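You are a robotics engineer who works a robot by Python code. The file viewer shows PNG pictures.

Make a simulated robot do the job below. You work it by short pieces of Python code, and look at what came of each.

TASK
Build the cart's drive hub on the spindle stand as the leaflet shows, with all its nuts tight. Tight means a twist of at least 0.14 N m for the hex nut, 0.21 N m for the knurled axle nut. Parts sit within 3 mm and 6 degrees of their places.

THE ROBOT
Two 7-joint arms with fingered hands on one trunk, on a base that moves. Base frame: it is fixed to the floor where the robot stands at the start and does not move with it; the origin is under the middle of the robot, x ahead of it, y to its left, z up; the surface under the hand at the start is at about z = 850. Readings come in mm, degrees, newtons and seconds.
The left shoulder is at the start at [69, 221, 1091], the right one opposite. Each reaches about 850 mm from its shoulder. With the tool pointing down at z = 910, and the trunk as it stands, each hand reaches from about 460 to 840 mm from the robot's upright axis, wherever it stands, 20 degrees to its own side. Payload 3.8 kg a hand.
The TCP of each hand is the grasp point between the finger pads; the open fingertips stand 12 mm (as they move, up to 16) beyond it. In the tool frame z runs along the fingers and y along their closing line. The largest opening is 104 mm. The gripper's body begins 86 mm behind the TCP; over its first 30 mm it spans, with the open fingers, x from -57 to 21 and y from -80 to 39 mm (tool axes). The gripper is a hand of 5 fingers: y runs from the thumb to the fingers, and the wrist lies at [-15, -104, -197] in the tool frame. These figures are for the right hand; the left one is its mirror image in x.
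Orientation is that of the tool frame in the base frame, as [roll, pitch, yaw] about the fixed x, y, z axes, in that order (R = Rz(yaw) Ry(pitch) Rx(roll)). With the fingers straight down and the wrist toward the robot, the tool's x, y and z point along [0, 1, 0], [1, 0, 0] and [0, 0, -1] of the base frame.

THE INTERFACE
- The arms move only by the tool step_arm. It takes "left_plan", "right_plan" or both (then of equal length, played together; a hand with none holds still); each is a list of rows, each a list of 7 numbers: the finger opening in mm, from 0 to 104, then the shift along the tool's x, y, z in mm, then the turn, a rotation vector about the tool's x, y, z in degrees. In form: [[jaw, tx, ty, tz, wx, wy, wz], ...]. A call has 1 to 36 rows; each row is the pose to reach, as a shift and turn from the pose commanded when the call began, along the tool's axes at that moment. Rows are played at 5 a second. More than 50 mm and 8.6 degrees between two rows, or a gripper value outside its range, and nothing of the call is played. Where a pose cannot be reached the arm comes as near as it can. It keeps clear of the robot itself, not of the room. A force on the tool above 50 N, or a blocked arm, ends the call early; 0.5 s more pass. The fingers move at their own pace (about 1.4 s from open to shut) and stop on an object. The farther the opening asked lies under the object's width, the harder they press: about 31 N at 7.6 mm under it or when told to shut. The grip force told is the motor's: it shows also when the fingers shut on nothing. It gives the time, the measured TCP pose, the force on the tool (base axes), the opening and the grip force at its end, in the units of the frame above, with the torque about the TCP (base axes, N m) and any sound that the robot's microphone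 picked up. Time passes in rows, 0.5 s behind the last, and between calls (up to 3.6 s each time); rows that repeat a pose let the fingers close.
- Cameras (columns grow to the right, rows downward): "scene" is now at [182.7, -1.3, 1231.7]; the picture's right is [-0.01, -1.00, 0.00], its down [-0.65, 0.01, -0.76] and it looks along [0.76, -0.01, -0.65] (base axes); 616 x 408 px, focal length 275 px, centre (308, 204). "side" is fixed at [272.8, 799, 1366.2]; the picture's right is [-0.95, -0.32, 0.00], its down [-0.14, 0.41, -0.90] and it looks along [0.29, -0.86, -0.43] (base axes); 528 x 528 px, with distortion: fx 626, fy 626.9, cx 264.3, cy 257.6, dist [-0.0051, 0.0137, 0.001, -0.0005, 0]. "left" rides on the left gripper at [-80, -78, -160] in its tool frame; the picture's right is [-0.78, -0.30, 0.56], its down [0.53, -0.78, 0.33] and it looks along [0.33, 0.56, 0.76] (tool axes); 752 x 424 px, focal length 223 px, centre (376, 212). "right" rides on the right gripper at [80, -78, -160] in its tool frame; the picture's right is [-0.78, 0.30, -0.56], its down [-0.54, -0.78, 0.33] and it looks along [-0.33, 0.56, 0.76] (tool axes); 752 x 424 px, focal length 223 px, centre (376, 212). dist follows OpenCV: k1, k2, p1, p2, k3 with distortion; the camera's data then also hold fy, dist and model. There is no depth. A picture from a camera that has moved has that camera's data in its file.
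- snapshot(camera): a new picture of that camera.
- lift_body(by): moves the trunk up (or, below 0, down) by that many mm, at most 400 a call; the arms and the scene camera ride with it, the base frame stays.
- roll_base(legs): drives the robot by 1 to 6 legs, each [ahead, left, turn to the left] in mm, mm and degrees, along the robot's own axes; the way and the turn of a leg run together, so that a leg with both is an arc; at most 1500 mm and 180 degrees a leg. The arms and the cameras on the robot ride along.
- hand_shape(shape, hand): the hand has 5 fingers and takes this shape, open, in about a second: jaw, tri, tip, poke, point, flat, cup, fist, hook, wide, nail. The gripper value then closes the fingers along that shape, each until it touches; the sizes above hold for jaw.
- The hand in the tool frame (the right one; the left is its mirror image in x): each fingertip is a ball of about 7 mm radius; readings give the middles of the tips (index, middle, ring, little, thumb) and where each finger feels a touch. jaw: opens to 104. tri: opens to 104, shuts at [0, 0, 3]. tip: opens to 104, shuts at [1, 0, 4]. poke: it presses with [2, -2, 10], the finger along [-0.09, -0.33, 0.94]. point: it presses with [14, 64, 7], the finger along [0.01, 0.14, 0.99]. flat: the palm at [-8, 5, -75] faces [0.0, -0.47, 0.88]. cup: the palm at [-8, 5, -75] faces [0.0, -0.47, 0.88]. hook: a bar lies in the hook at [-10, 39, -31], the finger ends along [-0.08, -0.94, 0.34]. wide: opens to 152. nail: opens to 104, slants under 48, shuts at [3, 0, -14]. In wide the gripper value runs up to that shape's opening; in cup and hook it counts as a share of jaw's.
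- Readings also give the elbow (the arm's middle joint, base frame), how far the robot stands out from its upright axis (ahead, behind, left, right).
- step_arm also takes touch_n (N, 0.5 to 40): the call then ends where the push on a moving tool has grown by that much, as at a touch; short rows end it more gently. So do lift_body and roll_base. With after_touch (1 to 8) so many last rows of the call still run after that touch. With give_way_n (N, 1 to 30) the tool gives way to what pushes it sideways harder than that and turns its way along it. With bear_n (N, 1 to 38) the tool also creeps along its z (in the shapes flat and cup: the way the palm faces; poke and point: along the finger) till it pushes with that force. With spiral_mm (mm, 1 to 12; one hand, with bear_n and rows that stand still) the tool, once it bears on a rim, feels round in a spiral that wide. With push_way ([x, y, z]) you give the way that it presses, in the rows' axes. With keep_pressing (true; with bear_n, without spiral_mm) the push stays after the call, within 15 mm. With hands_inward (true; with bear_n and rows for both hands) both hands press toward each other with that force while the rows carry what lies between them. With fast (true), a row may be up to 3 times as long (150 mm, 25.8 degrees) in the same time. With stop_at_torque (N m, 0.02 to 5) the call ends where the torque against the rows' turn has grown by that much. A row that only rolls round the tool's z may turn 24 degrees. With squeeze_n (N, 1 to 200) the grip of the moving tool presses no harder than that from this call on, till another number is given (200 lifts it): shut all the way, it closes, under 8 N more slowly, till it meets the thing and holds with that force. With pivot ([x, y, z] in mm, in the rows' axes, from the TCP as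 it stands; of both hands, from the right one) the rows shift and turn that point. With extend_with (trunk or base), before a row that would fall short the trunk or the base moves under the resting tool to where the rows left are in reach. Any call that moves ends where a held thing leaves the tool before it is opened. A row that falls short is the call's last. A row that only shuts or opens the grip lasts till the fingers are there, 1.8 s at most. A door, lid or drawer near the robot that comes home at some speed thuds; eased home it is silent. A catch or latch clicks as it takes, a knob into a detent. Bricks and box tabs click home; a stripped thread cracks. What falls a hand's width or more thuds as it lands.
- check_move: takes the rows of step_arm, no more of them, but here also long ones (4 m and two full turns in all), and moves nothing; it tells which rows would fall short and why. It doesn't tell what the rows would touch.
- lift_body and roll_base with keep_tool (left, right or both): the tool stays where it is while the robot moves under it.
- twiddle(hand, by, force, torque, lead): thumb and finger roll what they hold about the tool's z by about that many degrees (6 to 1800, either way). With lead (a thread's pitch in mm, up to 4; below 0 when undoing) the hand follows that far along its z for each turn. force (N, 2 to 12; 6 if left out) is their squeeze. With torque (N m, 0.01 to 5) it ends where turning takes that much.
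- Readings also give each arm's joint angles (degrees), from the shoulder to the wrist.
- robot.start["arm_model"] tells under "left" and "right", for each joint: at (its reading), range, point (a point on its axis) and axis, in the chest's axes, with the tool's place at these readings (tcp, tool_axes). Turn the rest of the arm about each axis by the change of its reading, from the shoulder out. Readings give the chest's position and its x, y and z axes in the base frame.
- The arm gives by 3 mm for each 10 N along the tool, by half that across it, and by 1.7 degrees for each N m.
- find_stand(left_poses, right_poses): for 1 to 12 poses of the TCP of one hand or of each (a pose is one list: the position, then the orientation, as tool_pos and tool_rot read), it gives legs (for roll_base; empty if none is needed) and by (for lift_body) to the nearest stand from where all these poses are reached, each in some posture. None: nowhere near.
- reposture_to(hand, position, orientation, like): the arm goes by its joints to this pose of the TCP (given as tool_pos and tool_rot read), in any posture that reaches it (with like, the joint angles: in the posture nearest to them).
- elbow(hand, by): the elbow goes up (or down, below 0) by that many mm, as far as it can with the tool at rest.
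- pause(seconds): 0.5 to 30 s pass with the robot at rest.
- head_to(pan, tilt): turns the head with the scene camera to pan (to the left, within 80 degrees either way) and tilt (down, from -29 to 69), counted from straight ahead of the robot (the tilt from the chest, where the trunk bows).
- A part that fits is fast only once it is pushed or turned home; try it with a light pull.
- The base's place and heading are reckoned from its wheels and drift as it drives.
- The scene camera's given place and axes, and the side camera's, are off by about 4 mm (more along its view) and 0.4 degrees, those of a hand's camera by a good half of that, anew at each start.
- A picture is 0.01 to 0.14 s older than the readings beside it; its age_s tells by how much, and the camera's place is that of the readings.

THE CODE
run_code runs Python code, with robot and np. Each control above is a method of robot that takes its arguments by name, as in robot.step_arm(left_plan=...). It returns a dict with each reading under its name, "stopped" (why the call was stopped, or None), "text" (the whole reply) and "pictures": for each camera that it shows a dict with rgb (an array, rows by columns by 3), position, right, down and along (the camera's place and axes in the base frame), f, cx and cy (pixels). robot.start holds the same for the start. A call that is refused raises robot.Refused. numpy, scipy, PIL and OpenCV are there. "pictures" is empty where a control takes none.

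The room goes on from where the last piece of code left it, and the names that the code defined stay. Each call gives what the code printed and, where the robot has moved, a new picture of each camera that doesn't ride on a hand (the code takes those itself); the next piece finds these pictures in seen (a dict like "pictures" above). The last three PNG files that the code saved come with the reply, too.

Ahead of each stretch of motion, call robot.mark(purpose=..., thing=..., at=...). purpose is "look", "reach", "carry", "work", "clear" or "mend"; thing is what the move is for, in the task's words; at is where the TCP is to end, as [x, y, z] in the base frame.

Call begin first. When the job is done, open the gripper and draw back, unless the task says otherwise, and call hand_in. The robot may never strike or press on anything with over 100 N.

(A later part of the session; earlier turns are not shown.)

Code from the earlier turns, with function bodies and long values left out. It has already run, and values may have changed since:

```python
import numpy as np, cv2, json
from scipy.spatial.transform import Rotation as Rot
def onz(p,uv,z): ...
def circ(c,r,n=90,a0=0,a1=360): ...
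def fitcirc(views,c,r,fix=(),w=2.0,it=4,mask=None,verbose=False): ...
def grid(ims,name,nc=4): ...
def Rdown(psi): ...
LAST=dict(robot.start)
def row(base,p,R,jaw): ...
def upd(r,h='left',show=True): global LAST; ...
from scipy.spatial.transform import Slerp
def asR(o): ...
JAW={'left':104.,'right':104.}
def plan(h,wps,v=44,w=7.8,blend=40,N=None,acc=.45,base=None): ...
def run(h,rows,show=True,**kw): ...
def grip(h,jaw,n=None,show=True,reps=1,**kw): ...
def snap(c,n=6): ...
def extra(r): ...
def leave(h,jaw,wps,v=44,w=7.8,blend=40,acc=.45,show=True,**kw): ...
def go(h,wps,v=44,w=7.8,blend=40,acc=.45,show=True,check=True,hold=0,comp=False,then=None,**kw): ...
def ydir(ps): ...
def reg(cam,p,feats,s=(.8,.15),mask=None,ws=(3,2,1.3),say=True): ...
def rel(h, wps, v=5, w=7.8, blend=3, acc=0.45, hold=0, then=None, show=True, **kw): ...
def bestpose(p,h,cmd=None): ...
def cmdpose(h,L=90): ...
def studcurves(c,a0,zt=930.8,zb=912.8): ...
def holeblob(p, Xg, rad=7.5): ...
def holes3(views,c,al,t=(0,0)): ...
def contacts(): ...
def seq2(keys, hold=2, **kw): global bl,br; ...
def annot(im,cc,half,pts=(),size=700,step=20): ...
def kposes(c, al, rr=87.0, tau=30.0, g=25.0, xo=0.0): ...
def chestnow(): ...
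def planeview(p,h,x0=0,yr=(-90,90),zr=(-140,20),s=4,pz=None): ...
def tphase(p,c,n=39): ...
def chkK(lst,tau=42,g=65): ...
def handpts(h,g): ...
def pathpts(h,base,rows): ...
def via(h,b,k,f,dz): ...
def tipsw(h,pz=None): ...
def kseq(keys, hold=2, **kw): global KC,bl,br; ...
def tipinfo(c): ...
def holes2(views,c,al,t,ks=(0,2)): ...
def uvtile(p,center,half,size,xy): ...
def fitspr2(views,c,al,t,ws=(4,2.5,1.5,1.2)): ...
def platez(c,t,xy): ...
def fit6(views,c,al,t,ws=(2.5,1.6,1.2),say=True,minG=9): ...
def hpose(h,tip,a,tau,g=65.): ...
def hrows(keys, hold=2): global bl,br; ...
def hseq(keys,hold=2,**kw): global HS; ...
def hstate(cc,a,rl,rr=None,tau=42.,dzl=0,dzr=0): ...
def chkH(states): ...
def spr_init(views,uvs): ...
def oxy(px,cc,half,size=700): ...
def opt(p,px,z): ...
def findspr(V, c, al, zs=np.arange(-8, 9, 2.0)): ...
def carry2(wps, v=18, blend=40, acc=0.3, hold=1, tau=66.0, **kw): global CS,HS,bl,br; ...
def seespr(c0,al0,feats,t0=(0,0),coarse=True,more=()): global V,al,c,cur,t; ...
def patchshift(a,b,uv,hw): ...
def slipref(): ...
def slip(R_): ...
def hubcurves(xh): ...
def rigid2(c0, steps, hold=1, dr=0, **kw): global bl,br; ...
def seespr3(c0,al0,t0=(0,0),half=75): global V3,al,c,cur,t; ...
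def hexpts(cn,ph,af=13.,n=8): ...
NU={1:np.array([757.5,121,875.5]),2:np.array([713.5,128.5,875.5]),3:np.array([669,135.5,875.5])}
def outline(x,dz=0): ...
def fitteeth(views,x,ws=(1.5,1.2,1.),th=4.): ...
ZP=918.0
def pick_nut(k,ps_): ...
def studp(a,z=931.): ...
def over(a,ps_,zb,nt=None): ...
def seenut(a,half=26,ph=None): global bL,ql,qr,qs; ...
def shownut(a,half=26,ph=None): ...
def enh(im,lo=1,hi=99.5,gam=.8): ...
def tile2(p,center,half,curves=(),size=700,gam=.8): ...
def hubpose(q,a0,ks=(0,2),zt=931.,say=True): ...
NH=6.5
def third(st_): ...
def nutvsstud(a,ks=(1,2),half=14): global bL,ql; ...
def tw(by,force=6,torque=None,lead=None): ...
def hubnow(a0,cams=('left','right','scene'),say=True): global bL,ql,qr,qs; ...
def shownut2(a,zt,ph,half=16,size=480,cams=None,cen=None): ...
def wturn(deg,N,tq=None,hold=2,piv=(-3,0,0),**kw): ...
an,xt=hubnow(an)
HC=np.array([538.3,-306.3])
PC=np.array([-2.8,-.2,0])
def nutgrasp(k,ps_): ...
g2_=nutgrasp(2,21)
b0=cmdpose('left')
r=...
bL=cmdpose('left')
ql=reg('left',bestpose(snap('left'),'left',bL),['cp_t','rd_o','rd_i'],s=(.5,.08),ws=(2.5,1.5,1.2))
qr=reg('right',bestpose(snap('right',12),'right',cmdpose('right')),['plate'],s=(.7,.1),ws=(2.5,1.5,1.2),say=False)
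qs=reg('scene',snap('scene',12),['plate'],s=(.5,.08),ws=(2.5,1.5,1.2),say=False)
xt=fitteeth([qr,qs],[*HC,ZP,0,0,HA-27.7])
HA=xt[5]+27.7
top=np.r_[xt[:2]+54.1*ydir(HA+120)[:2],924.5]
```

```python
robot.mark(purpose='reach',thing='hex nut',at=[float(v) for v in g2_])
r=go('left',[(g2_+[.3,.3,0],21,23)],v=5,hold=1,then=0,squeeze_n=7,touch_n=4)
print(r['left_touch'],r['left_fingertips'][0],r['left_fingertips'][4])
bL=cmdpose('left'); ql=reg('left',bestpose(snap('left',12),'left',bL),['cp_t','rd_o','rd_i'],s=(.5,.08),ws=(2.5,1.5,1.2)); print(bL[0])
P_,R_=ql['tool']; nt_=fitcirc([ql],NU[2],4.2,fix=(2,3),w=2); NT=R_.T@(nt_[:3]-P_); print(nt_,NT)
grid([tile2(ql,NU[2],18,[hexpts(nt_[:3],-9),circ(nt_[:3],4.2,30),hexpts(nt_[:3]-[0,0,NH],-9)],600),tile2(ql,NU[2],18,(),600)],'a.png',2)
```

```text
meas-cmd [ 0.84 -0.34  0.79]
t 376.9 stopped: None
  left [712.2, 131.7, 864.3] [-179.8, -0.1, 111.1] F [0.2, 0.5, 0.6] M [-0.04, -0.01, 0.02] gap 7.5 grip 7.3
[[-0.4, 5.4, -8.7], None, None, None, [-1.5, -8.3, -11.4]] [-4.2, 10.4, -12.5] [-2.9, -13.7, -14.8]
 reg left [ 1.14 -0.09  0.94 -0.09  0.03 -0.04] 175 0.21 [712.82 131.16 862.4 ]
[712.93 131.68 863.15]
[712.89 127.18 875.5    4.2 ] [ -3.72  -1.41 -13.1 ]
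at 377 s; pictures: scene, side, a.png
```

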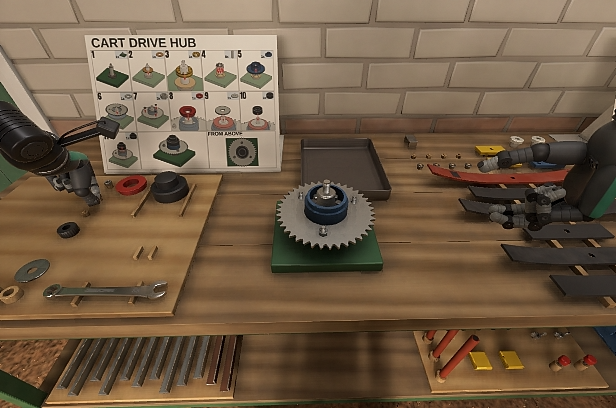

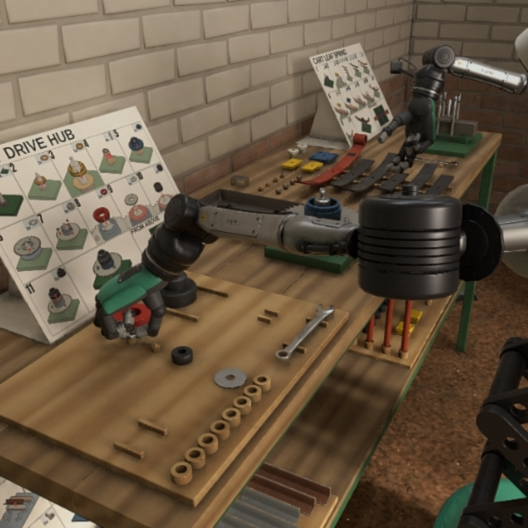

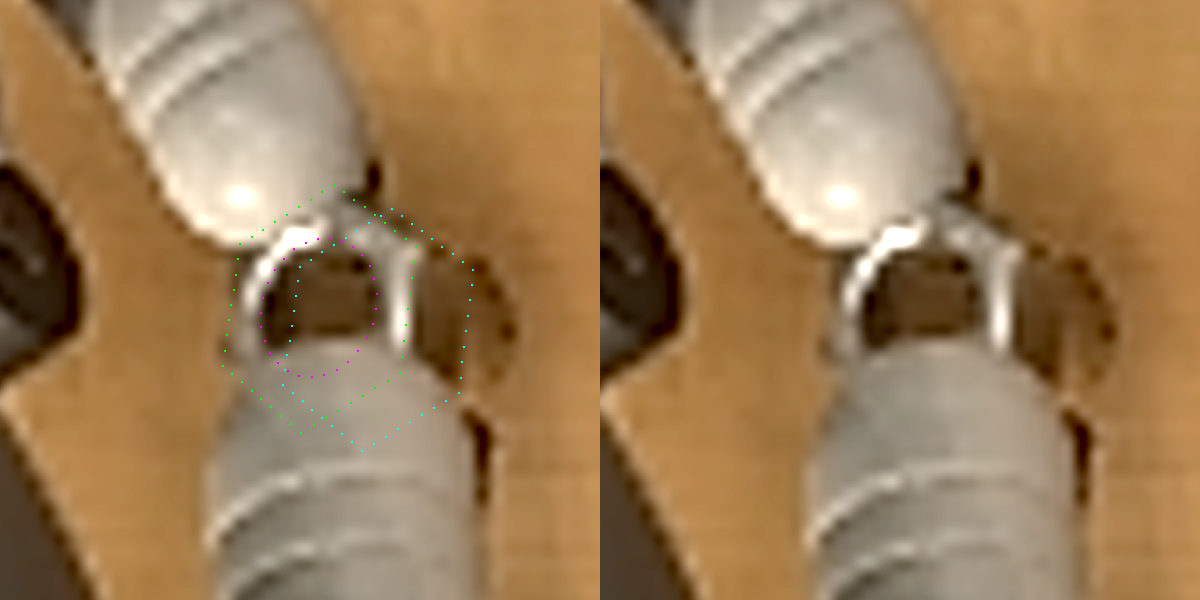

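```python
def go_soft(h,wps,last,n=5,v=40,blend=40,hold=1,first=None,**kw):
    # a fast blended path whose last stretch (to 'last') is taken in n slowing rows
    base=cmdpose(h)
    if first is not None: JAW[h]=first
    rows=plan(h,wps,v,7.8,blend,base=base); p1=np.array(wps[-1][0],float); R=asR(last[1]); p2=np.array(last[0],float)
    if first is not None: rows=[[first,0,0,0,0,0,0]]+rows
    for f in np.sin(np.pi/2*np.arange(1,n+1)/n): rows.append(row(base,p1+(p2-p1)*f,R,wps[-1][2]+(last[2]-wps[-1][2])*f))
    rows+=[rows[-1]]*hold; t_=robot.check_move(**{h+'_plan':rows})['text']
    if not t_.startswith('every row'): raise RuntimeError(t_)
    r=run(h,rows,**kw); extra(r); return r
def over(a,ps_,zb):
    p_=studp(a)-Rdown(ps_)@np.r_[NT[:2],0]; p_[2]=zb+NH+NT[2]; return p_
NT=np.array([-3.9,-1.6,-13.0]); HC=np.array([537.0,-306.9]); a2_=HA; ps2=-30
tgt=over(a2_,ps2,935); b0=cmdpose('left')
robot.mark(purpose='carry',thing='hex nut',at=[float(v) for v in tgt])
r=go_soft('left',[(b0[0]+[0,0,50],21,0,28),(tgt+[25,80,35],ps2+4,0,40),(tgt+[0,0,16],ps2,0)],(tgt,ps2,0))
print(r['left_touch'],r['left_joint angles'])
d_=nutvsstud(a2_,half=18)
```

```text
t 381.2 stopped: None
  left [581.2, -269.0, 929.5] [179.8, -0.1, 60.0] F [0.1, 0.6, 0.0] M [0.0, -0.02, -0.02] gap 7.1 grip 7.2
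[[-0.3, 5.0, -9.1], None, None, None, [-1.8, -8.4, -11.0]] [125.0, 30.7, -109.7, 103.5, 75.0, -56.3, 60.8]
neck [ 537.15 -307.8 ]
 stud 1 [ 486.22 -290.96  931.      2.99] r 53.64 ang 41.70
 stud 2 [ 548.63 -360.92  931.      2.92] r 54.34 ang 42.19
cmd [ 581.04 -268.81  928.69] read [ 581.2 -269.   929.5] cam [ 581.26 -268.83  928.62] 
stud [ 578.01 -271.9 ] [ 577.39 -271.64] nut [ 577.89 -271.4   941.61] fit [ 578.05 -271.85] [ -4.21  -1.23 -13.  ] 
needed shift [-0.18 -0.37] (fit: [-0.35  0.08] )
at 381 s; pictures: scene, side, a.png
```

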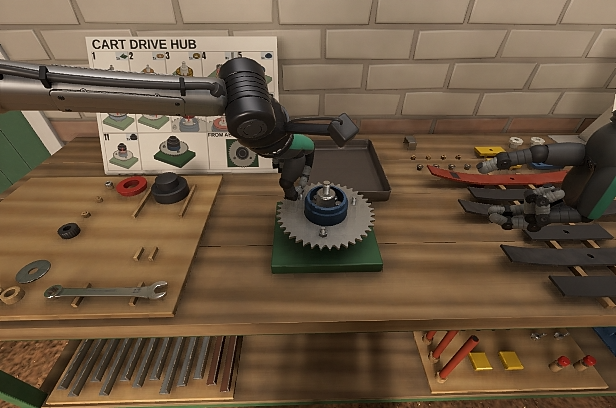

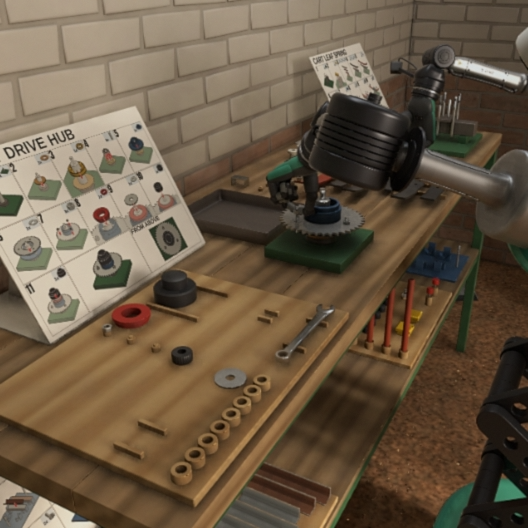

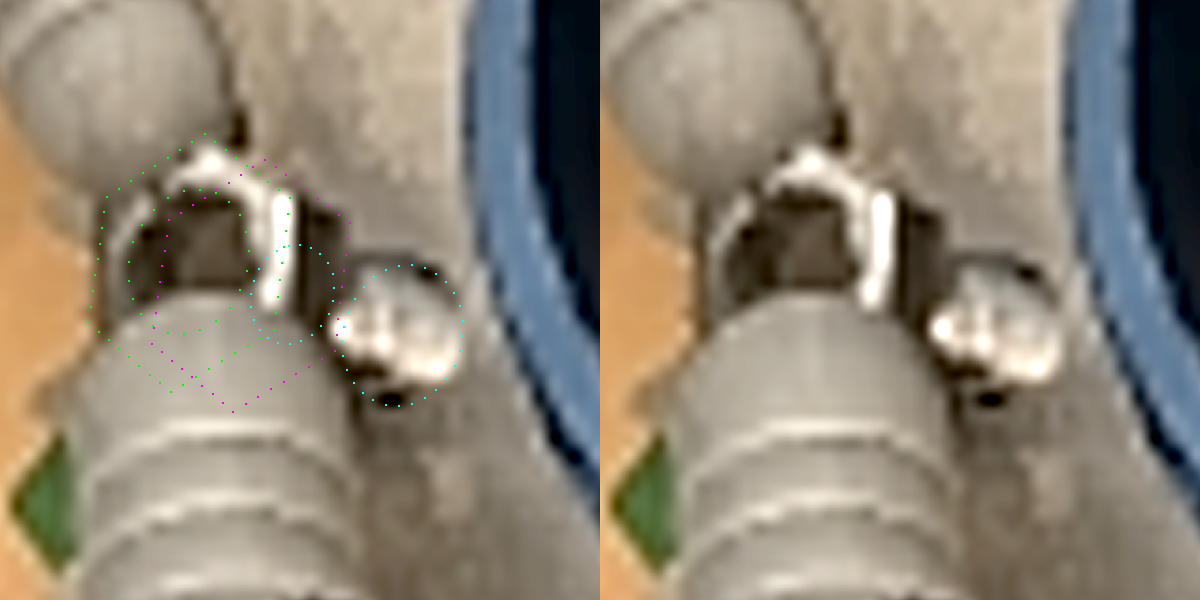

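```python
robot.mark(purpose='work',thing='hex nut',at=[float(v) for v in bL[0]+[-.25,-.15,-14]])
r=rel('left',[([-.25,-.15,-2],0,0),([-.25,-.15,-17],0,0)],v=1.8,blend=.5,touch_n=2.,hold=1)
print(r['left_touch'],r['left_fingertips'][0],r['left_fingertips'][4])
d_=nutvsstud(a2_,half=18)
```

```text
t 383.6 stopped: stopped in row 10 (left hand): the force on the tool changed by as much as was asked; the commanded pose now lies on the row's line, as far along as the tool got
  left [580.8, -269.4, 916.6] [179.8, -0.1, 60.0] F [-0.9, -0.4, 1.4] M [0.03, 0.0, 0.02] gap 7.1 grip 7.0
  >> stopped in row 10 (left hand): the force on the tool changed by as much as was asked; the commanded pose now lies on the row's line, as far along as the tool got
[[-0.6, 4.4, -8.8], None, None, None, [-2.1, -8.0, -9.9]] [-2.5, 9.8, -12.4] [-2.9, -14.3, -15.4]
neck [ 537.22 -307.75]
 stud 1 [ 486.3  -290.75  931.      3.01] r 53.68 ang 41.54
 stud 2 [ 548.67 -360.95  931.      3.04] r 54.41 ang 42.15
cmd [ 580.45 -268.7   917.01] read [ 580.8 -269.4  916.6] cam [ 580.89 -269.13  917.16] 
stud [ 578.28 -271.83] [ 577.53 -271.66] nut [ 577.51 -271.7   930.15] fit [ 578.92 -272.49] [ -3.89   0.01 -12.99] 
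needed shift [ 0.39 -0.05] (fit: [-1.01  0.74] )
at 384 s; pictures: scene, side, a.png
```

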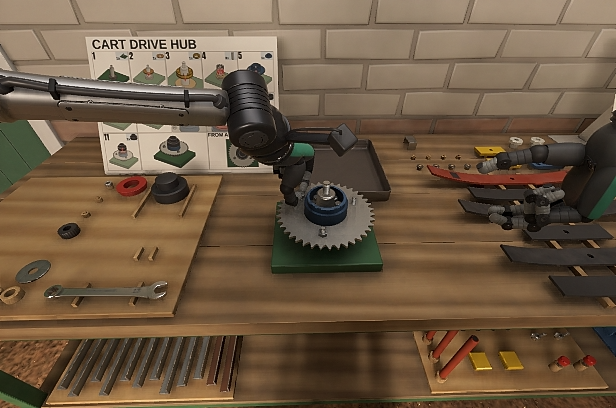

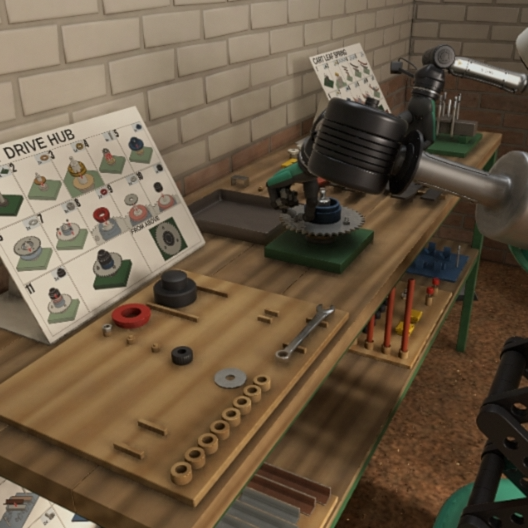

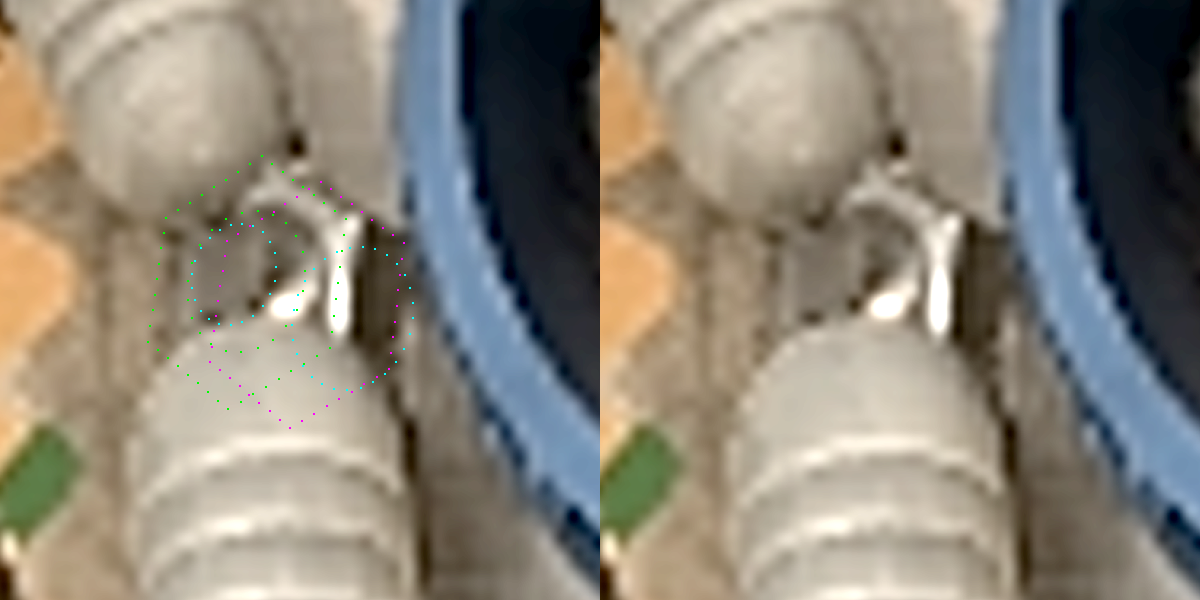

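```python
robot.mark(purpose='work',thing='hex nut',at=[float(v) for v in bL[0]+[0,0,-3]])
r=tw(1300,6,0.22,1.25)
def nutheights(a,zs,ph=0,half=14):
    global ql,bL
    bL=cmdpose('left'); ql=reg('left',bestpose(snap('left',14),'left',bL),['plate'],s=(.5,.08),ws=(2.5,1.5,1.2),say=False)
    n_,st_=hubpose(ql,a,(1,2)); sm=third(st_[::-1]); print('cmd',bL[0],'cam',ql['tool'][0],'stud',sm)
    ce=np.r_[sm,925]
    grid([tile2(ql,ce,half,[hexpts(np.r_[sm,z],ph),hexpts(np.r_[sm,z-NH],ph),circ(np.r_[sm,931],3,20)],450) for z in zs]+[tile2(ql,ce,half,(),450)],'a.png',3); return sm
sm=nutheights(a2_,(924.5,926.5))
```

```text
t 442.9 stopped: None
  left [581.2, -269.5, 914.5] [179.8, 0.0, 60.0] F [-0.1, 0.0, -0.6] M [0.02, -0.04, -0.04] gap 13.7 grip 0.1
  >> fingers rolled: 1051.0
  >> strokes: 30
[-9.0, 14.4, -13.3] [1.0, -14.3, -15.2] None [123.4, 30.6, -110.3, 103.7, 72.7, -55.5, 62.2]
neck [ 537.29 -307.82]
 stud 1 [ 486.33 -290.73  931.      3.03] r 53.75 ang 41.47
 stud 2 [ 548.61 -360.96  931.      2.98] r 54.34 ang 42.02
cmd [ 580.48 -268.68  913.5 ] cam [ 581.18 -268.84  913.45] stud [ 578.29 -271.91]
at 443 s; pictures: scene, side, a.png
```

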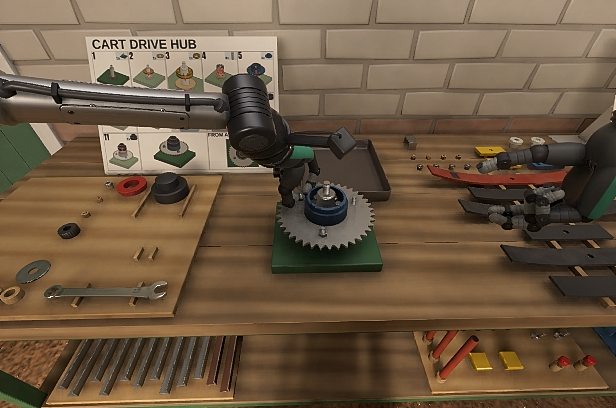

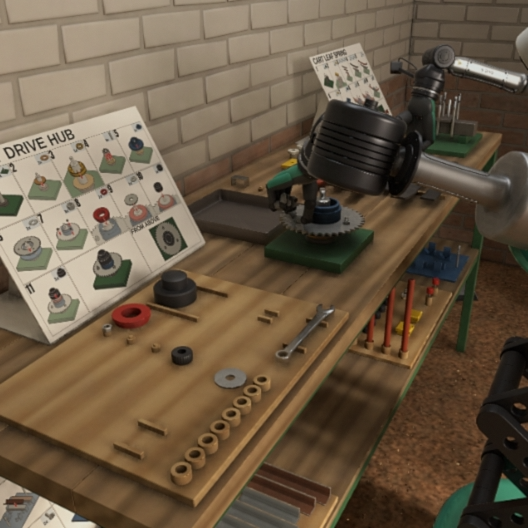

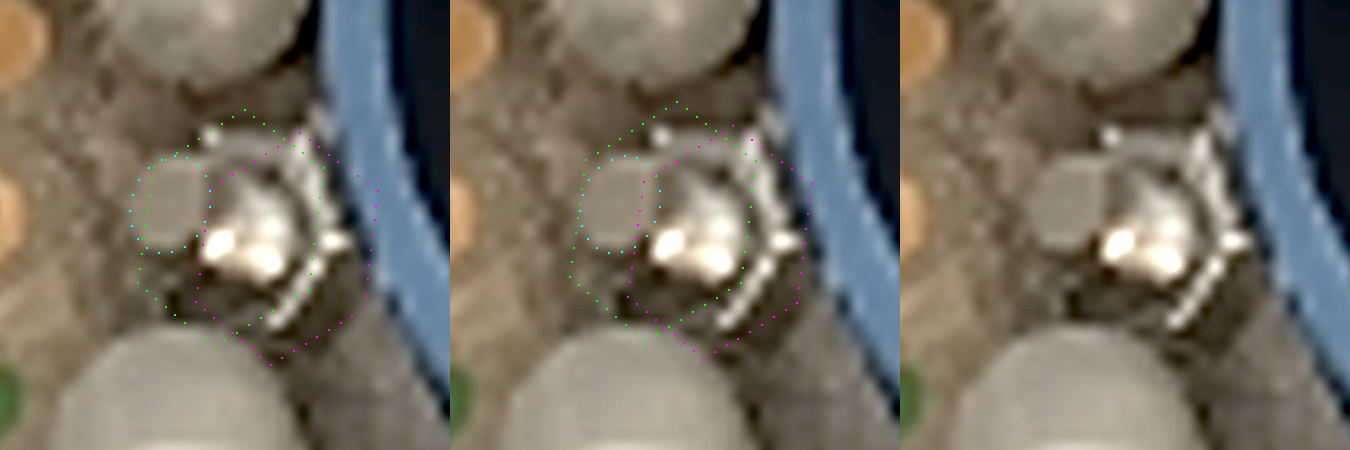

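```python
def tighten(sm_cam,ps0,deg,tq=.24,z=911.6,N=None):
    # sm_cam: the stud's place in the left camera's frame
    off=ql['tool'][0][:2]-bL[0][:2]; p_=np.r_[sm_cam-off*.5,z]-Rdown(ps0)@np.array([-2.9,-.6,0])
    robot.mark(purpose='work',thing='hex nut',at=[float(v) for v in p_])
    r=go('left',[(p_,ps0,21)],v=2,then=0,squeeze_n=30)
    print(r['left_touch'],r['left_fingertips'][0],r['left_fingertips'][4])
    if r['left_grasp_force']>8: r=wturn(deg,N or int(deg/4),tq,piv=(-2.9,-.6,0))
    return r
r=tighten(sm,-20,56)
for i in range(2): q=robot.pause(seconds=.5); print(q['left_moment'],q['left_mean force'])
sm=nutheights(a2_,(923.5,),ph=25)
```

```text
meas-cmd [ 0.72 -0.82  1.  ]
t 445.4 stopped: None
  left [577.7, -270.6, 913.1] [179.8, 0.1, 69.9] F [0.4, -1.1, 2.4] M [-0.03, 0.01, 0.06] gap 8.1 grip 28.5
[[-4.7, 5.7, -7.9], None, None, None, [0.6, -7.9, -7.8]] [-3.6, 10.8, -13.6] [-2.2, -14.0, -15.2]
t 448.7 stopped: None
  left [583.3, -271.5, 914.5] [179.7, 0.3, 14.2] F [3.0, 3.2, 3.8] M [-0.06, 0.02, 0.07] gap 5.9 grip 30.5
   [[-3.5, 5.9, -6.5], None, None, None, [-3.6, -6.7, -8.1]] [-3.6, 10.4, -12.6] [-3.3, -12.2, -15.6] [3.98, 2.18, 4.32]
[-0.02, 0.04, 0.09] [3.65, 2.37, 3.6]
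[-0.01, 0.04, 0.1] [3.51, 1.97, 3.46]
neck [ 535.77 -307.7 ]
 stud 1 [ 485.   -290.97  931.      2.99] r 53.46 ang 41.76
 stud 2 [ 546.62 -356.54  931.      3.01] r 50.03 ang 42.52
cmd [ 581.14 -271.85  911.77] cam [ 583.35 -271.46  913.51] stud [ 572.59 -270.4 ]
at 450 s; pictures: scene, side, a.png
```

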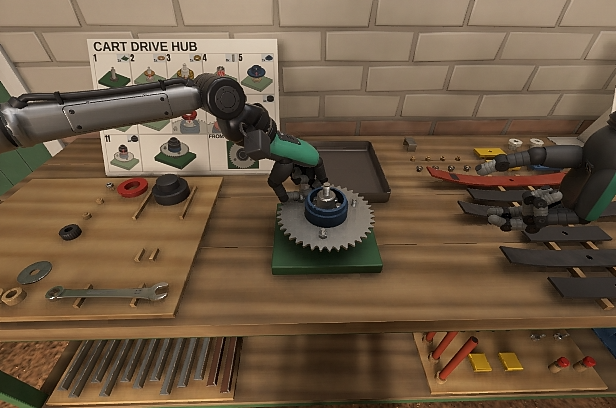

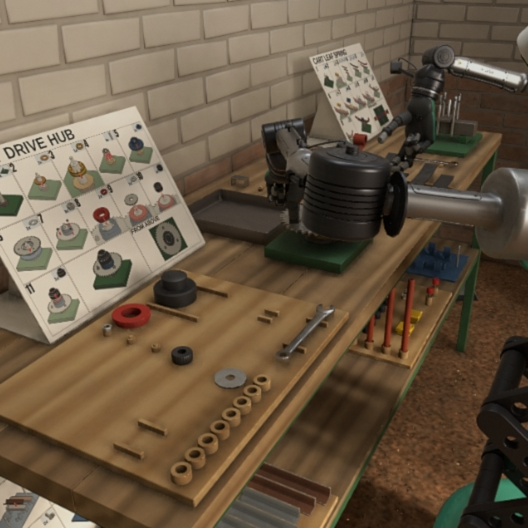

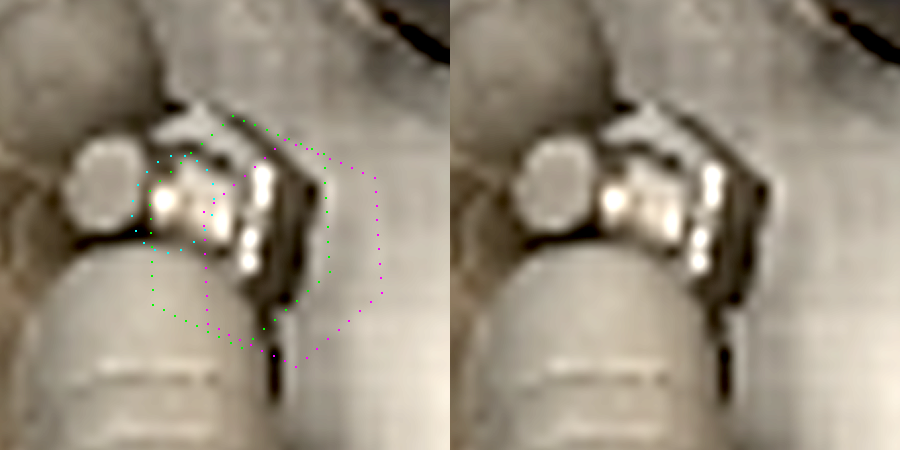

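```python
P_,R_=ql['tool']; ce=np.r_[sm,925]
uv_=uvtile(ql,ce,14,450,(106,183)); X=onz(ql,uv_,931); print('stud top',X,'in tool',R_.T@(X-P_))
an,xt=hubnow(HA); print(an, xt[:2]+54.1*ydir(an)[:2])
P_,R_=ql['tool']; T=P_+np.array(LAST['left_fingertips'])@R_.T
grid([tile2(q,np.r_[555,-290,935],75,[outline(xt)[::3],circ(np.r_[xt[:2],950.3],31.3,60),circ(T[0],1,8),circ(T[4],1,8),circ(np.r_[xt[:2]+54.1*ydir(an)[:2],931],3,12)],700) for q in(ql,qr,qs)],'a.png',2)
```

```text
stud top [ 577.26 -273.02  931.  ] in tool [ -6.35   0.1  -17.47]
teeth [ 536.41 -307.03  918.07    0.13   -0.01   13.42] 1571 0.27
41.116542226923514 [ 577.17 -271.46]
at 450 s; pictures: scene, side, a.png
```

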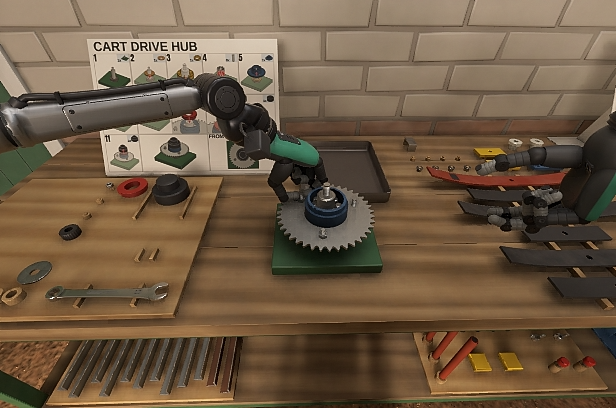

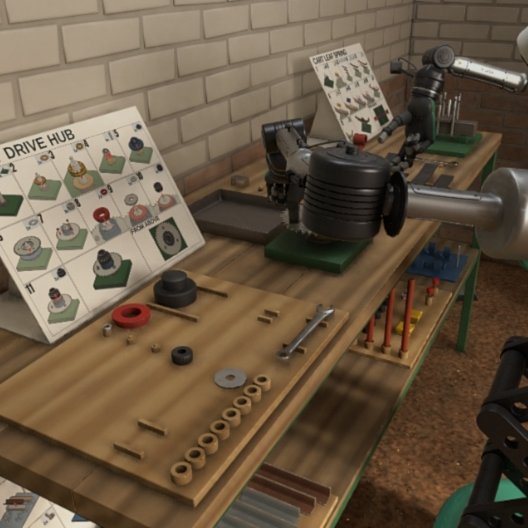

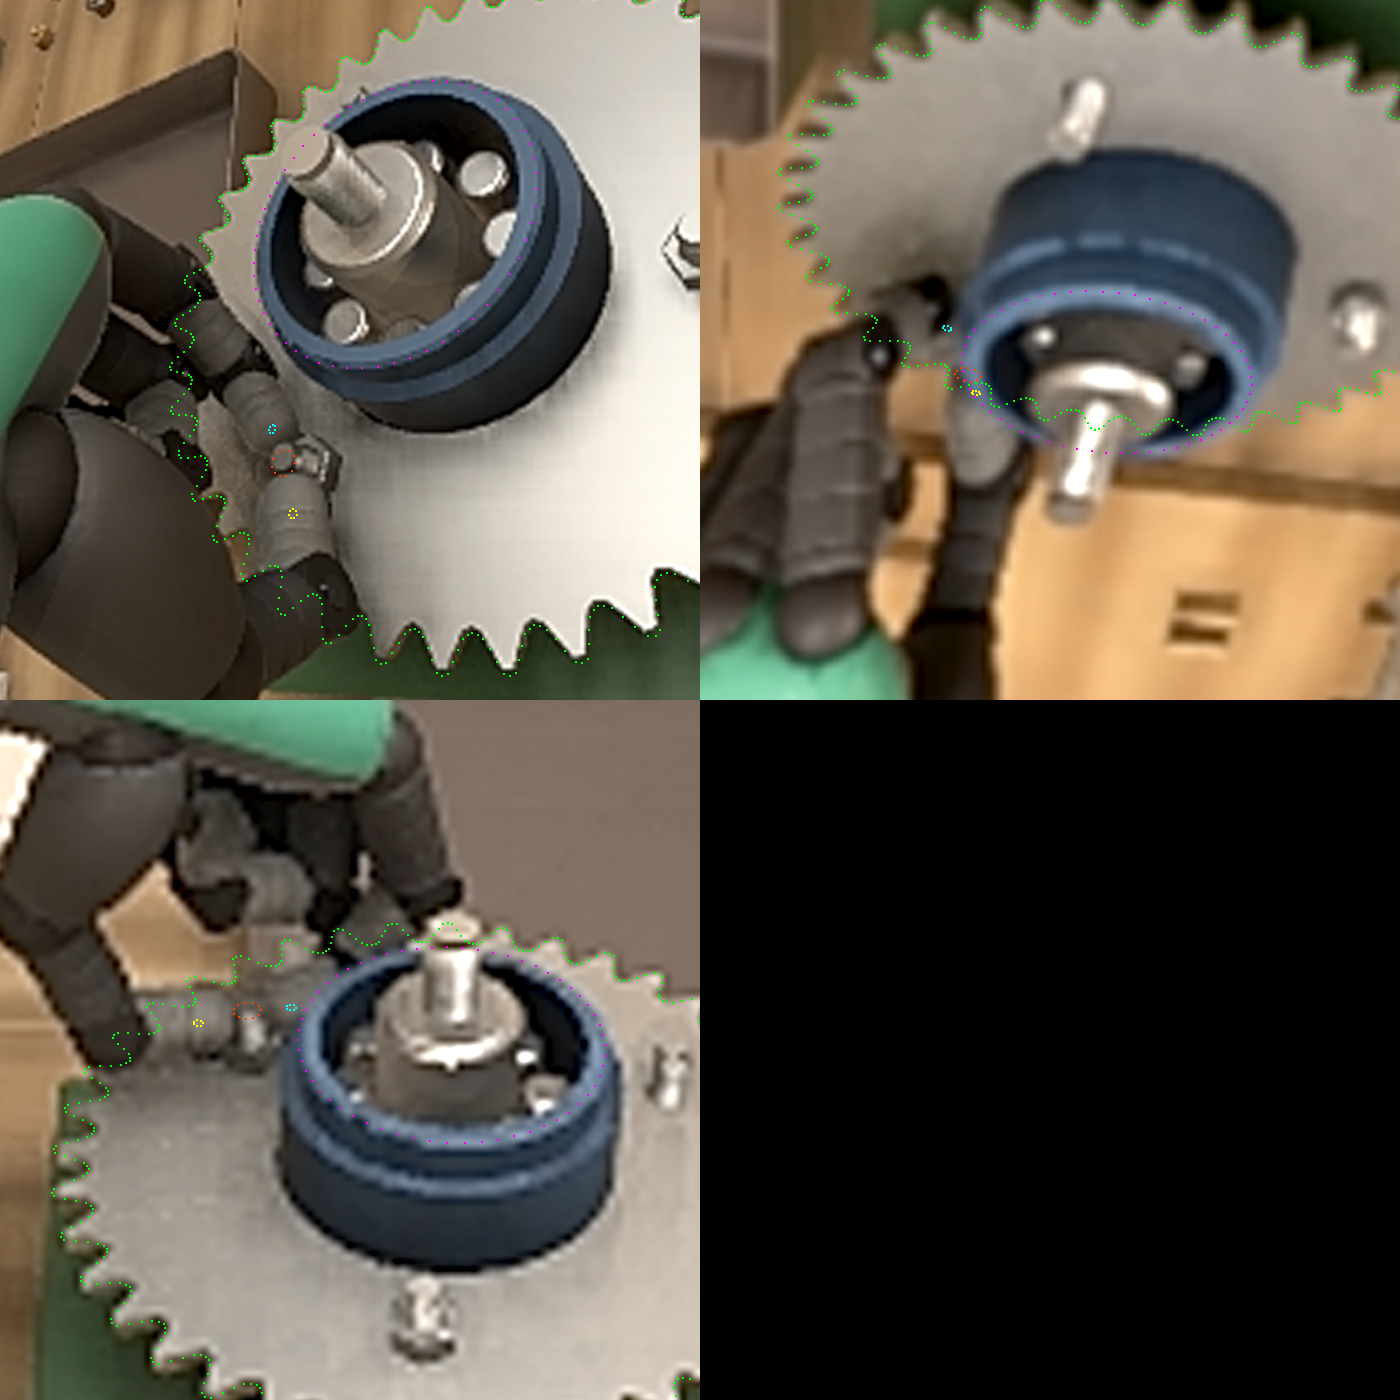

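```python
def regrip(nut_xy,ps0,z=911.8,up=0):
    p_=np.r_[nut_xy,z]-Rdown(ps0)@np.array([-3.3,-.6,0]); b0=cmdpose('left')
    robot.mark(purpose='work',thing='hex nut',at=[float(v) for v in p_])
    JAW['left']=21.
    rows=[[21.,0,0,0,0,0,0]]+plan('left',[((b0[0]+p_)/2+[0,0,1.2],Slerp([0,1],Rot.from_matrix(np.array([b0[1],Rdown(ps0)])))(.5).as_matrix(),21),(p_,ps0,21)],3,7.8,2,base=b0)
    rows+=[rows[-1],[0.]+rows[-1][1:]]
    r=run('left',rows,squeeze_n=30); extra(r); print(r['left_touch'],r['left_fingertips'][0],r['left_fingertips'][4]); return r
def mz(n=3):
    M=[];F=[]
    for i in range(n): q=robot.pause(seconds=.5); upd(q,show=False); M.append(q['left_moment']); F.append(q['left_mean force'])
    print('M',np.round(np.mean(M,0),3),[m[2] for m in M],'F',np.round(np.mean(F,0),2)); return np.mean(M,0)[2]
r=regrip(np.array([577.4,-271.8]),-18)
m0=r['left_moment'][2]
r=wturn(30,10,max(.05,.21-max(m0,0)),piv=(-3.3,-.6,0))
m=mz(2)
bL=cmdpose('left'); ql=reg('left',bestpose(snap('left',14),'left',bL),['plate'],s=(.5,.08),ws=(2.5,1.5,1.2),say=False)
ce=np.array([577.4,-271.8,923.5]); grid([tile2(ql,ce,14,[hexpts(ce,12),hexpts(ce-[0,0,5.5],12),circ(ce+[0,0,7.5],3,20)],600),tile2(ql,ce,14,(),600)],'a.png',2)
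```

```text
t 454.6 stopped: None
  left [579.9, -268.5, 912.4] [-180.0, 0.1, 71.9] F [1.9, -1.3, 0.6] M [0.0, 0.03, -0.02] gap 8.1 grip 29.7
[[-1.7, 4.7, -8.4], None, None, None, [-0.1, -8.8, -9.5]] [-4.5, 10.0, -13.4] [-3.0, -12.8, -17.2]
t 458.3 stopped: None
  left [581.3, -270.1, 914.6] [179.7, 0.0, 42.5] F [0.1, -0.4, 2.9] M [0.04, 0.02, 0.18] gap 5.8 grip 29.8
   [[-4.9, 6.4, -7.2], None, None, None, [-0.6, -8.3, -8.1]] [-3.1, 10.5, -11.6] [-3.9, -13.5, -15.2] [0.02, 0.31, 3.3]
M [0.03 0.03 0.23] [0.25, 0.2] F [ 0.44 -0.08  3.07]
at 459 s; pictures: scene, side, a.png
```

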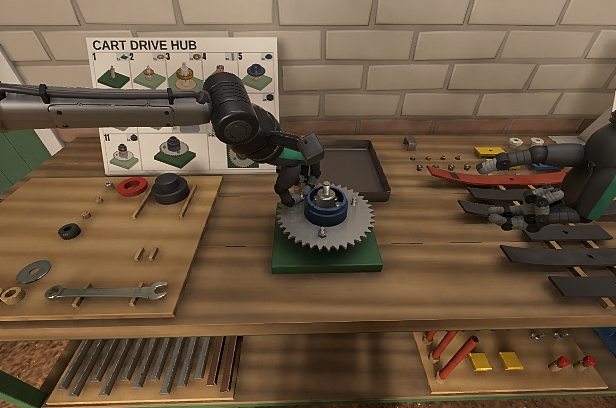

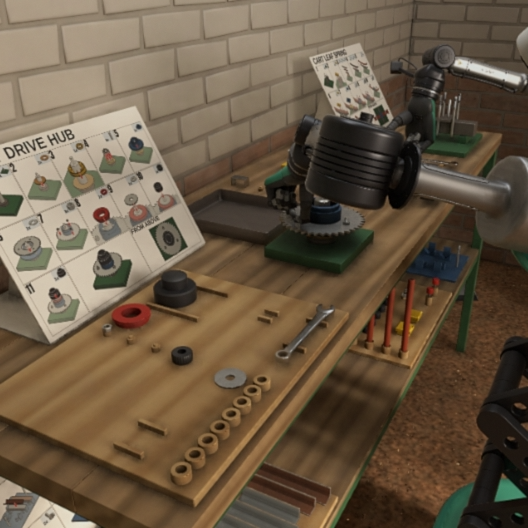

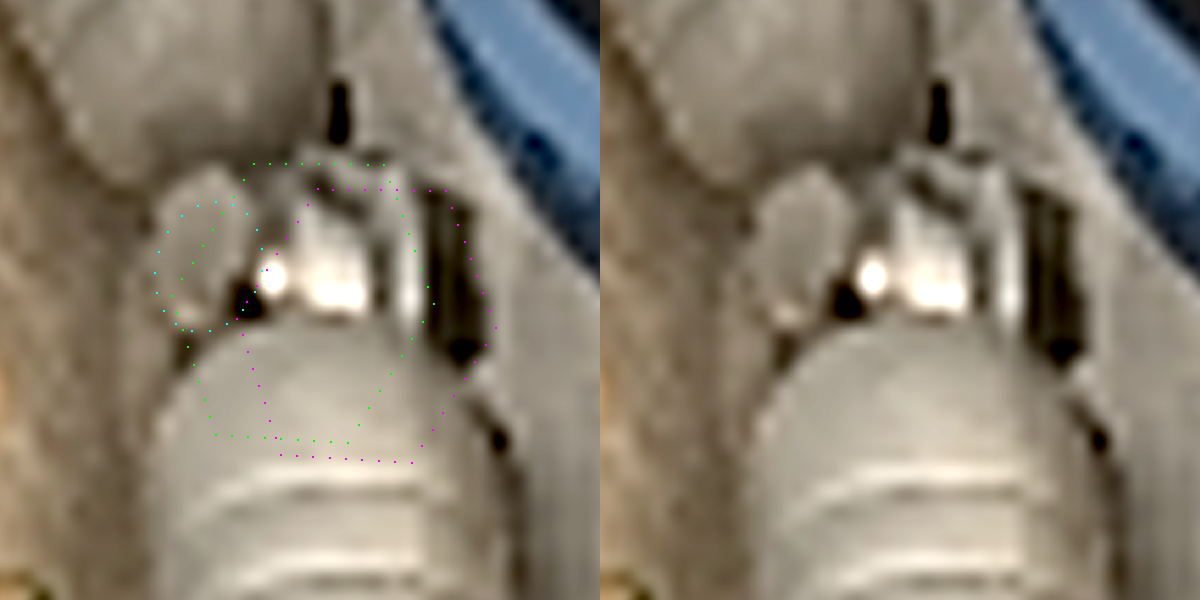

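```python
b0=cmdpose('left'); H0=np.r_[537.4,-306.8,b0[0][2]]; dA=110.6-41.1
pv=b0[0]+b0[1]@np.array([-3.6,-.6,0]); print('nut by command',pv,np.linalg.norm((pv-H0)[:2]),np.degrees(np.arctan2(*(pv-H0)[1::-1])))
rows=[]
for f in (1-np.cos(np.pi*np.arange(1,19)/18))/2:
    Rz=Rot.from_euler('z',dA*f,degrees=True).as_matrix(); back=Rot.from_euler('z',14*min(1,f*4),degrees=True).as_matrix(); Rn=Rz@back@b0[1]
    rows.append(row(b0,H0+Rz@(pv-H0)-Rn@np.array([-3.6,-.6,0])+[0,0,min(1,f*4)*1.0],Rn,0))
rows+=[rows[-1]]; print(robot.check_move(left_plan=rows)['text'].split('\n')[0], np.abs(np.diff(np.array(rows)[:,6])).max())
robot.mark(purpose='work',thing='hub',at=[float(v) for v in b0[0]+b0[1]@np.array(rows[-1][1:4])])
r=run('left',rows,squeeze_n=14); extra(r); print(r['left_touch'],r['left_fingertips'][0],r['left_fingertips'][4])
HC=np.array([537.4,-306.8]); an,xt=hubnow(110.6); print(an)
grid([tile2(q,np.r_[HC,930],95,[outline(xt)[::3]]+studcurves(xt[:3],an,zb=918),700) for q in(ql,qs)],'a.png',2)
```

```text
nut by command [ 577.09 -271.93  911.77] 52.833997442786995 41.30559577814035
every row is in reach 8.95991808224105
Traceback (most recent call last):
  File "code134", line 9, in <module>
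    r=run('left',rows,squeeze_n=14); extra(r); print(r['left_touch'],r['left_fingertips'][0],r['left_fingertips'][4])
  File "code13", line 34, in run
    r=robot.step_arm(**{h+'_plan':rows},**kw); JAW[h]=rows[-1][0]; upd(r,h,show); return r
Refused: row 6 steps farther than a row can; nothing moved
at 459 s; pictures: scene, side
```

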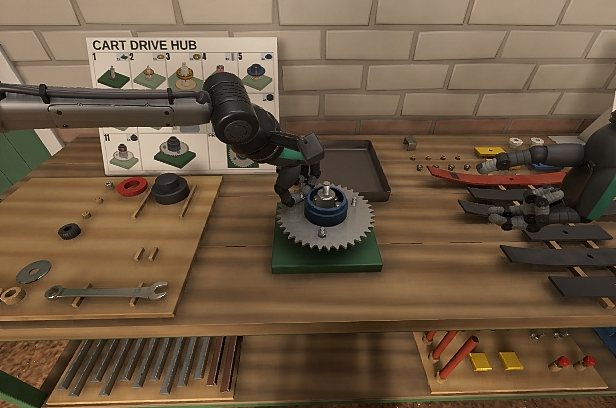

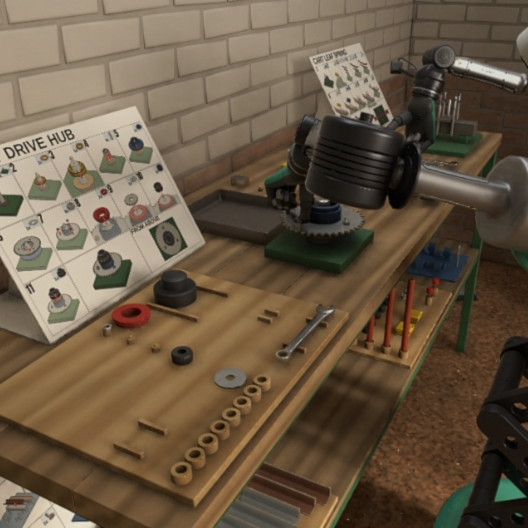

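```python
rows=[]; H0=np.r_[537.0,-307.1,b0[0][2]]; dA=110.6-41.1+1.0
for i,f in enumerate((1-np.cos(np.pi*np.arange(1,21)/20))/2):
    k_=min(1,(i+1)/4); Rz=Rot.from_euler('z',dA*f,degrees=True).as_matrix(); back=Rot.from_euler('z',14*k_,degrees=True).as_matrix(); Rn=Rz@back@b0[1]
    rows.append(row(b0,H0+Rz@(pv-H0)-Rn@np.array([-3.6,-.6,0])+[0,0,k_*1.0],Rn,0))
rows+=[rows[-1]]; print(robot.check_move(left_plan=rows)['text'].split('\n')[0], np.abs(np.diff(np.array(rows)[:,6])).max())
robot.mark(purpose='work',thing='hub',at=[float(v) for v in b0[0]+b0[1]@np.array(rows[-1][1:4])])
r=run('left',rows,squeeze_n=14); extra(r); print(r['left_touch'],r['left_fingertips'][0],r['left_fingertips'][4])
HC=np.array([537.4,-306.8]); an,xt=hubnow(110.6); print(an)
grid([tile2(q,np.r_[HC,930],95,[outline(xt)[::3]]+studcurves(xt[:3],an,zb=918),700) for q in(ql,qs)],'a.png',2)
```

```text
every row is in reach 6.3901277696351695
t 463.6 stopped: None
  left [518.3, -254.1, 914.0] [-179.9, -0.1, 126.5] F [3.9, 1.0, 1.8] M [-0.05, 0.04, -0.01] gap 6.7 grip 13.9
[[0.7, 5.1, -8.1], None, None, None, [-0.6, -7.3, -8.5]] [-4.0, 10.3, -13.1] [-1.3, -13.2, -14.3]
teeth [ 537.68 -306.11  917.24   -0.16    0.14   83.07] 1555 0.21
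110.76950477136067
at 464 s; pictures: scene, side, a.png
```

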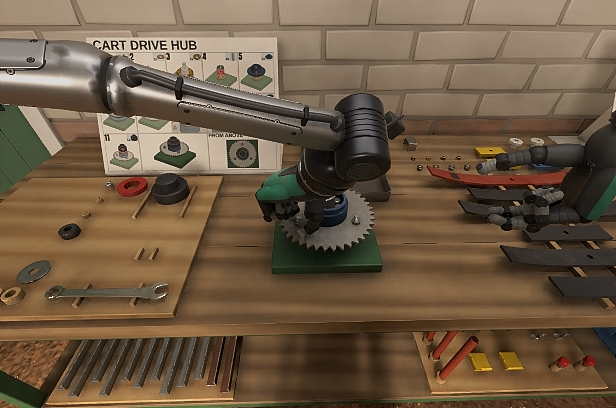

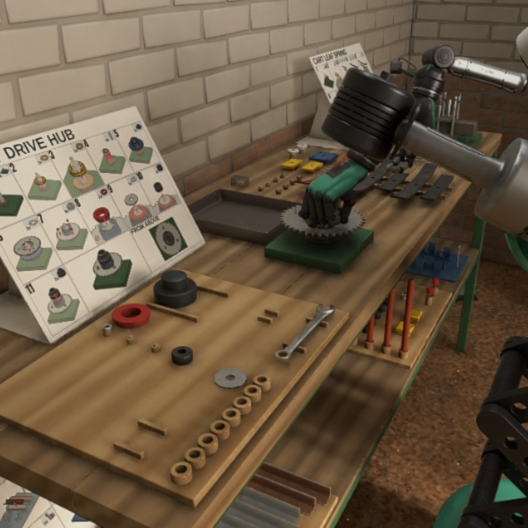

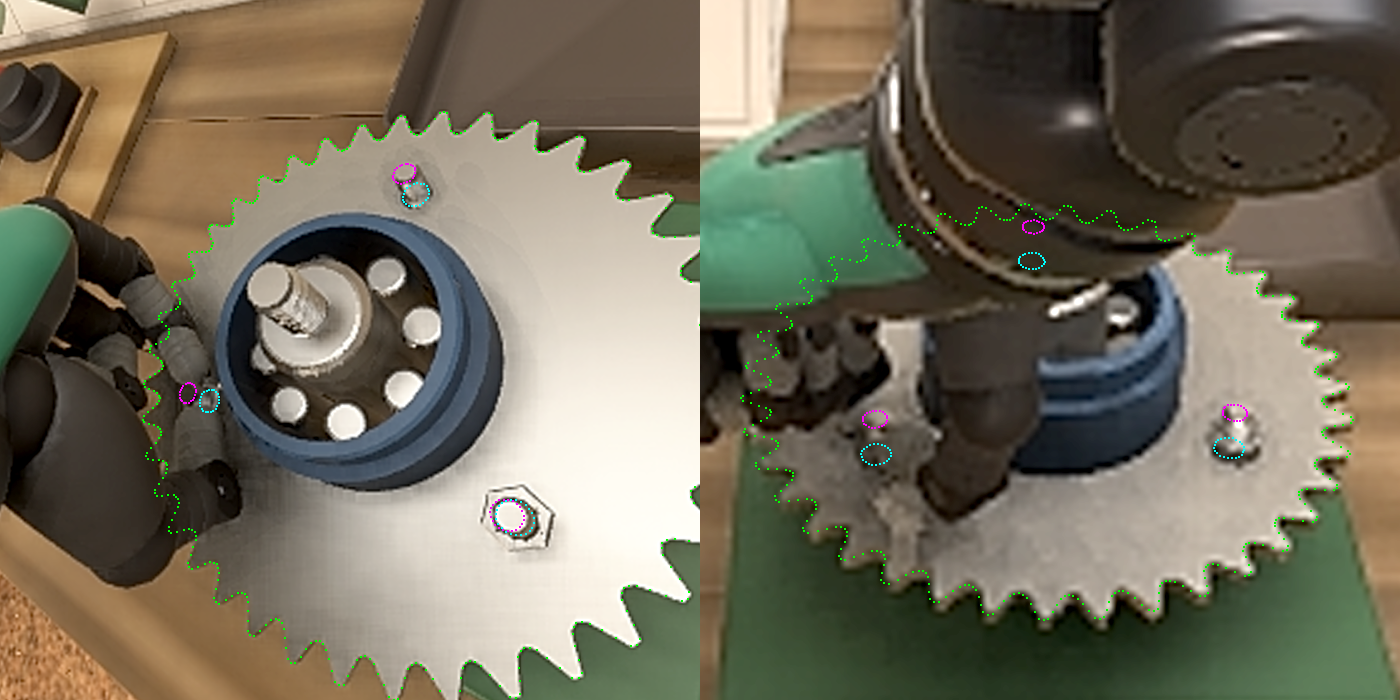

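```python
HA=an-120; g1_=nutgrasp(1,21)+[.3,.3,0]; b0=cmdpose('left')
robot.mark(purpose='reach',thing='hex nut',at=[float(v) for v in g1_])
r=go_soft('left',[(b0[0]+[-2,4,40],36,26,20),(g1_+[-25,-45,65],22,26,40),(g1_+[0,0,17],21,26)],(g1_,21,23),first=24.)
r=grip('left',0,7)
bL=cmdpose('left'); ql=reg('left',bestpose(snap('left',12),'left',bL),['cp_t','rd_o','rd_i'],s=(.5,.08),ws=(2.5,1.5,1.2)); print(bL[0])
P_,R_=ql['tool']; nt_=fitcirc([ql],NU[1],4.2,fix=(2,3),w=2); NT=R_.T@(nt_[:3]-P_); print(nt_,NT)
grid([tile2(ql,NU[1],18,[hexpts(nt_[:3],-9),circ(nt_[:3],4.2,30),hexpts(nt_[:3]-[0,0,NH],-9)],600),tile2(ql,NU[1],18,(),600)],'a.png',2)
```

```text
t 469.6 stopped: None
  left [757.0, 123.7, 863.1] [-179.9, 0.3, 110.8] F [0.7, 0.1, 0.6] M [0.02, -0.01, -0.03] gap 23.2 grip 0.1
t 471.1 stopped: None
  left [757.7, 124.3, 862.1] [-179.9, 0.3, 110.8] F [3.1, 1.5, 0.7] M [0.01, 0.02, 0.0] gap 8.2 grip 6.8
  tips [[-2.7, 10.9, -13.5], [8.6, -3.4, -52.0], [24.3, -6.9, -59.4], [35.7, -7.7, -66.5], [-1.8, -12.6, -16.2]] ['left_touch: [[-3.2, 6.1, -11.7], -, -, -, [-2.9, -7.2, -16.0]]']
 reg left [ 0.55  0.49  1.13 -0.13 -0.01 -0.08] 182 0.27 [757.   123.86 860.67]
[756.66 123.79 862.16]
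[757.87 121.3  875.5    4.2 ] [ -2.78  -0.15 -14.82]
at 471 s; pictures: scene, side, a.png
```

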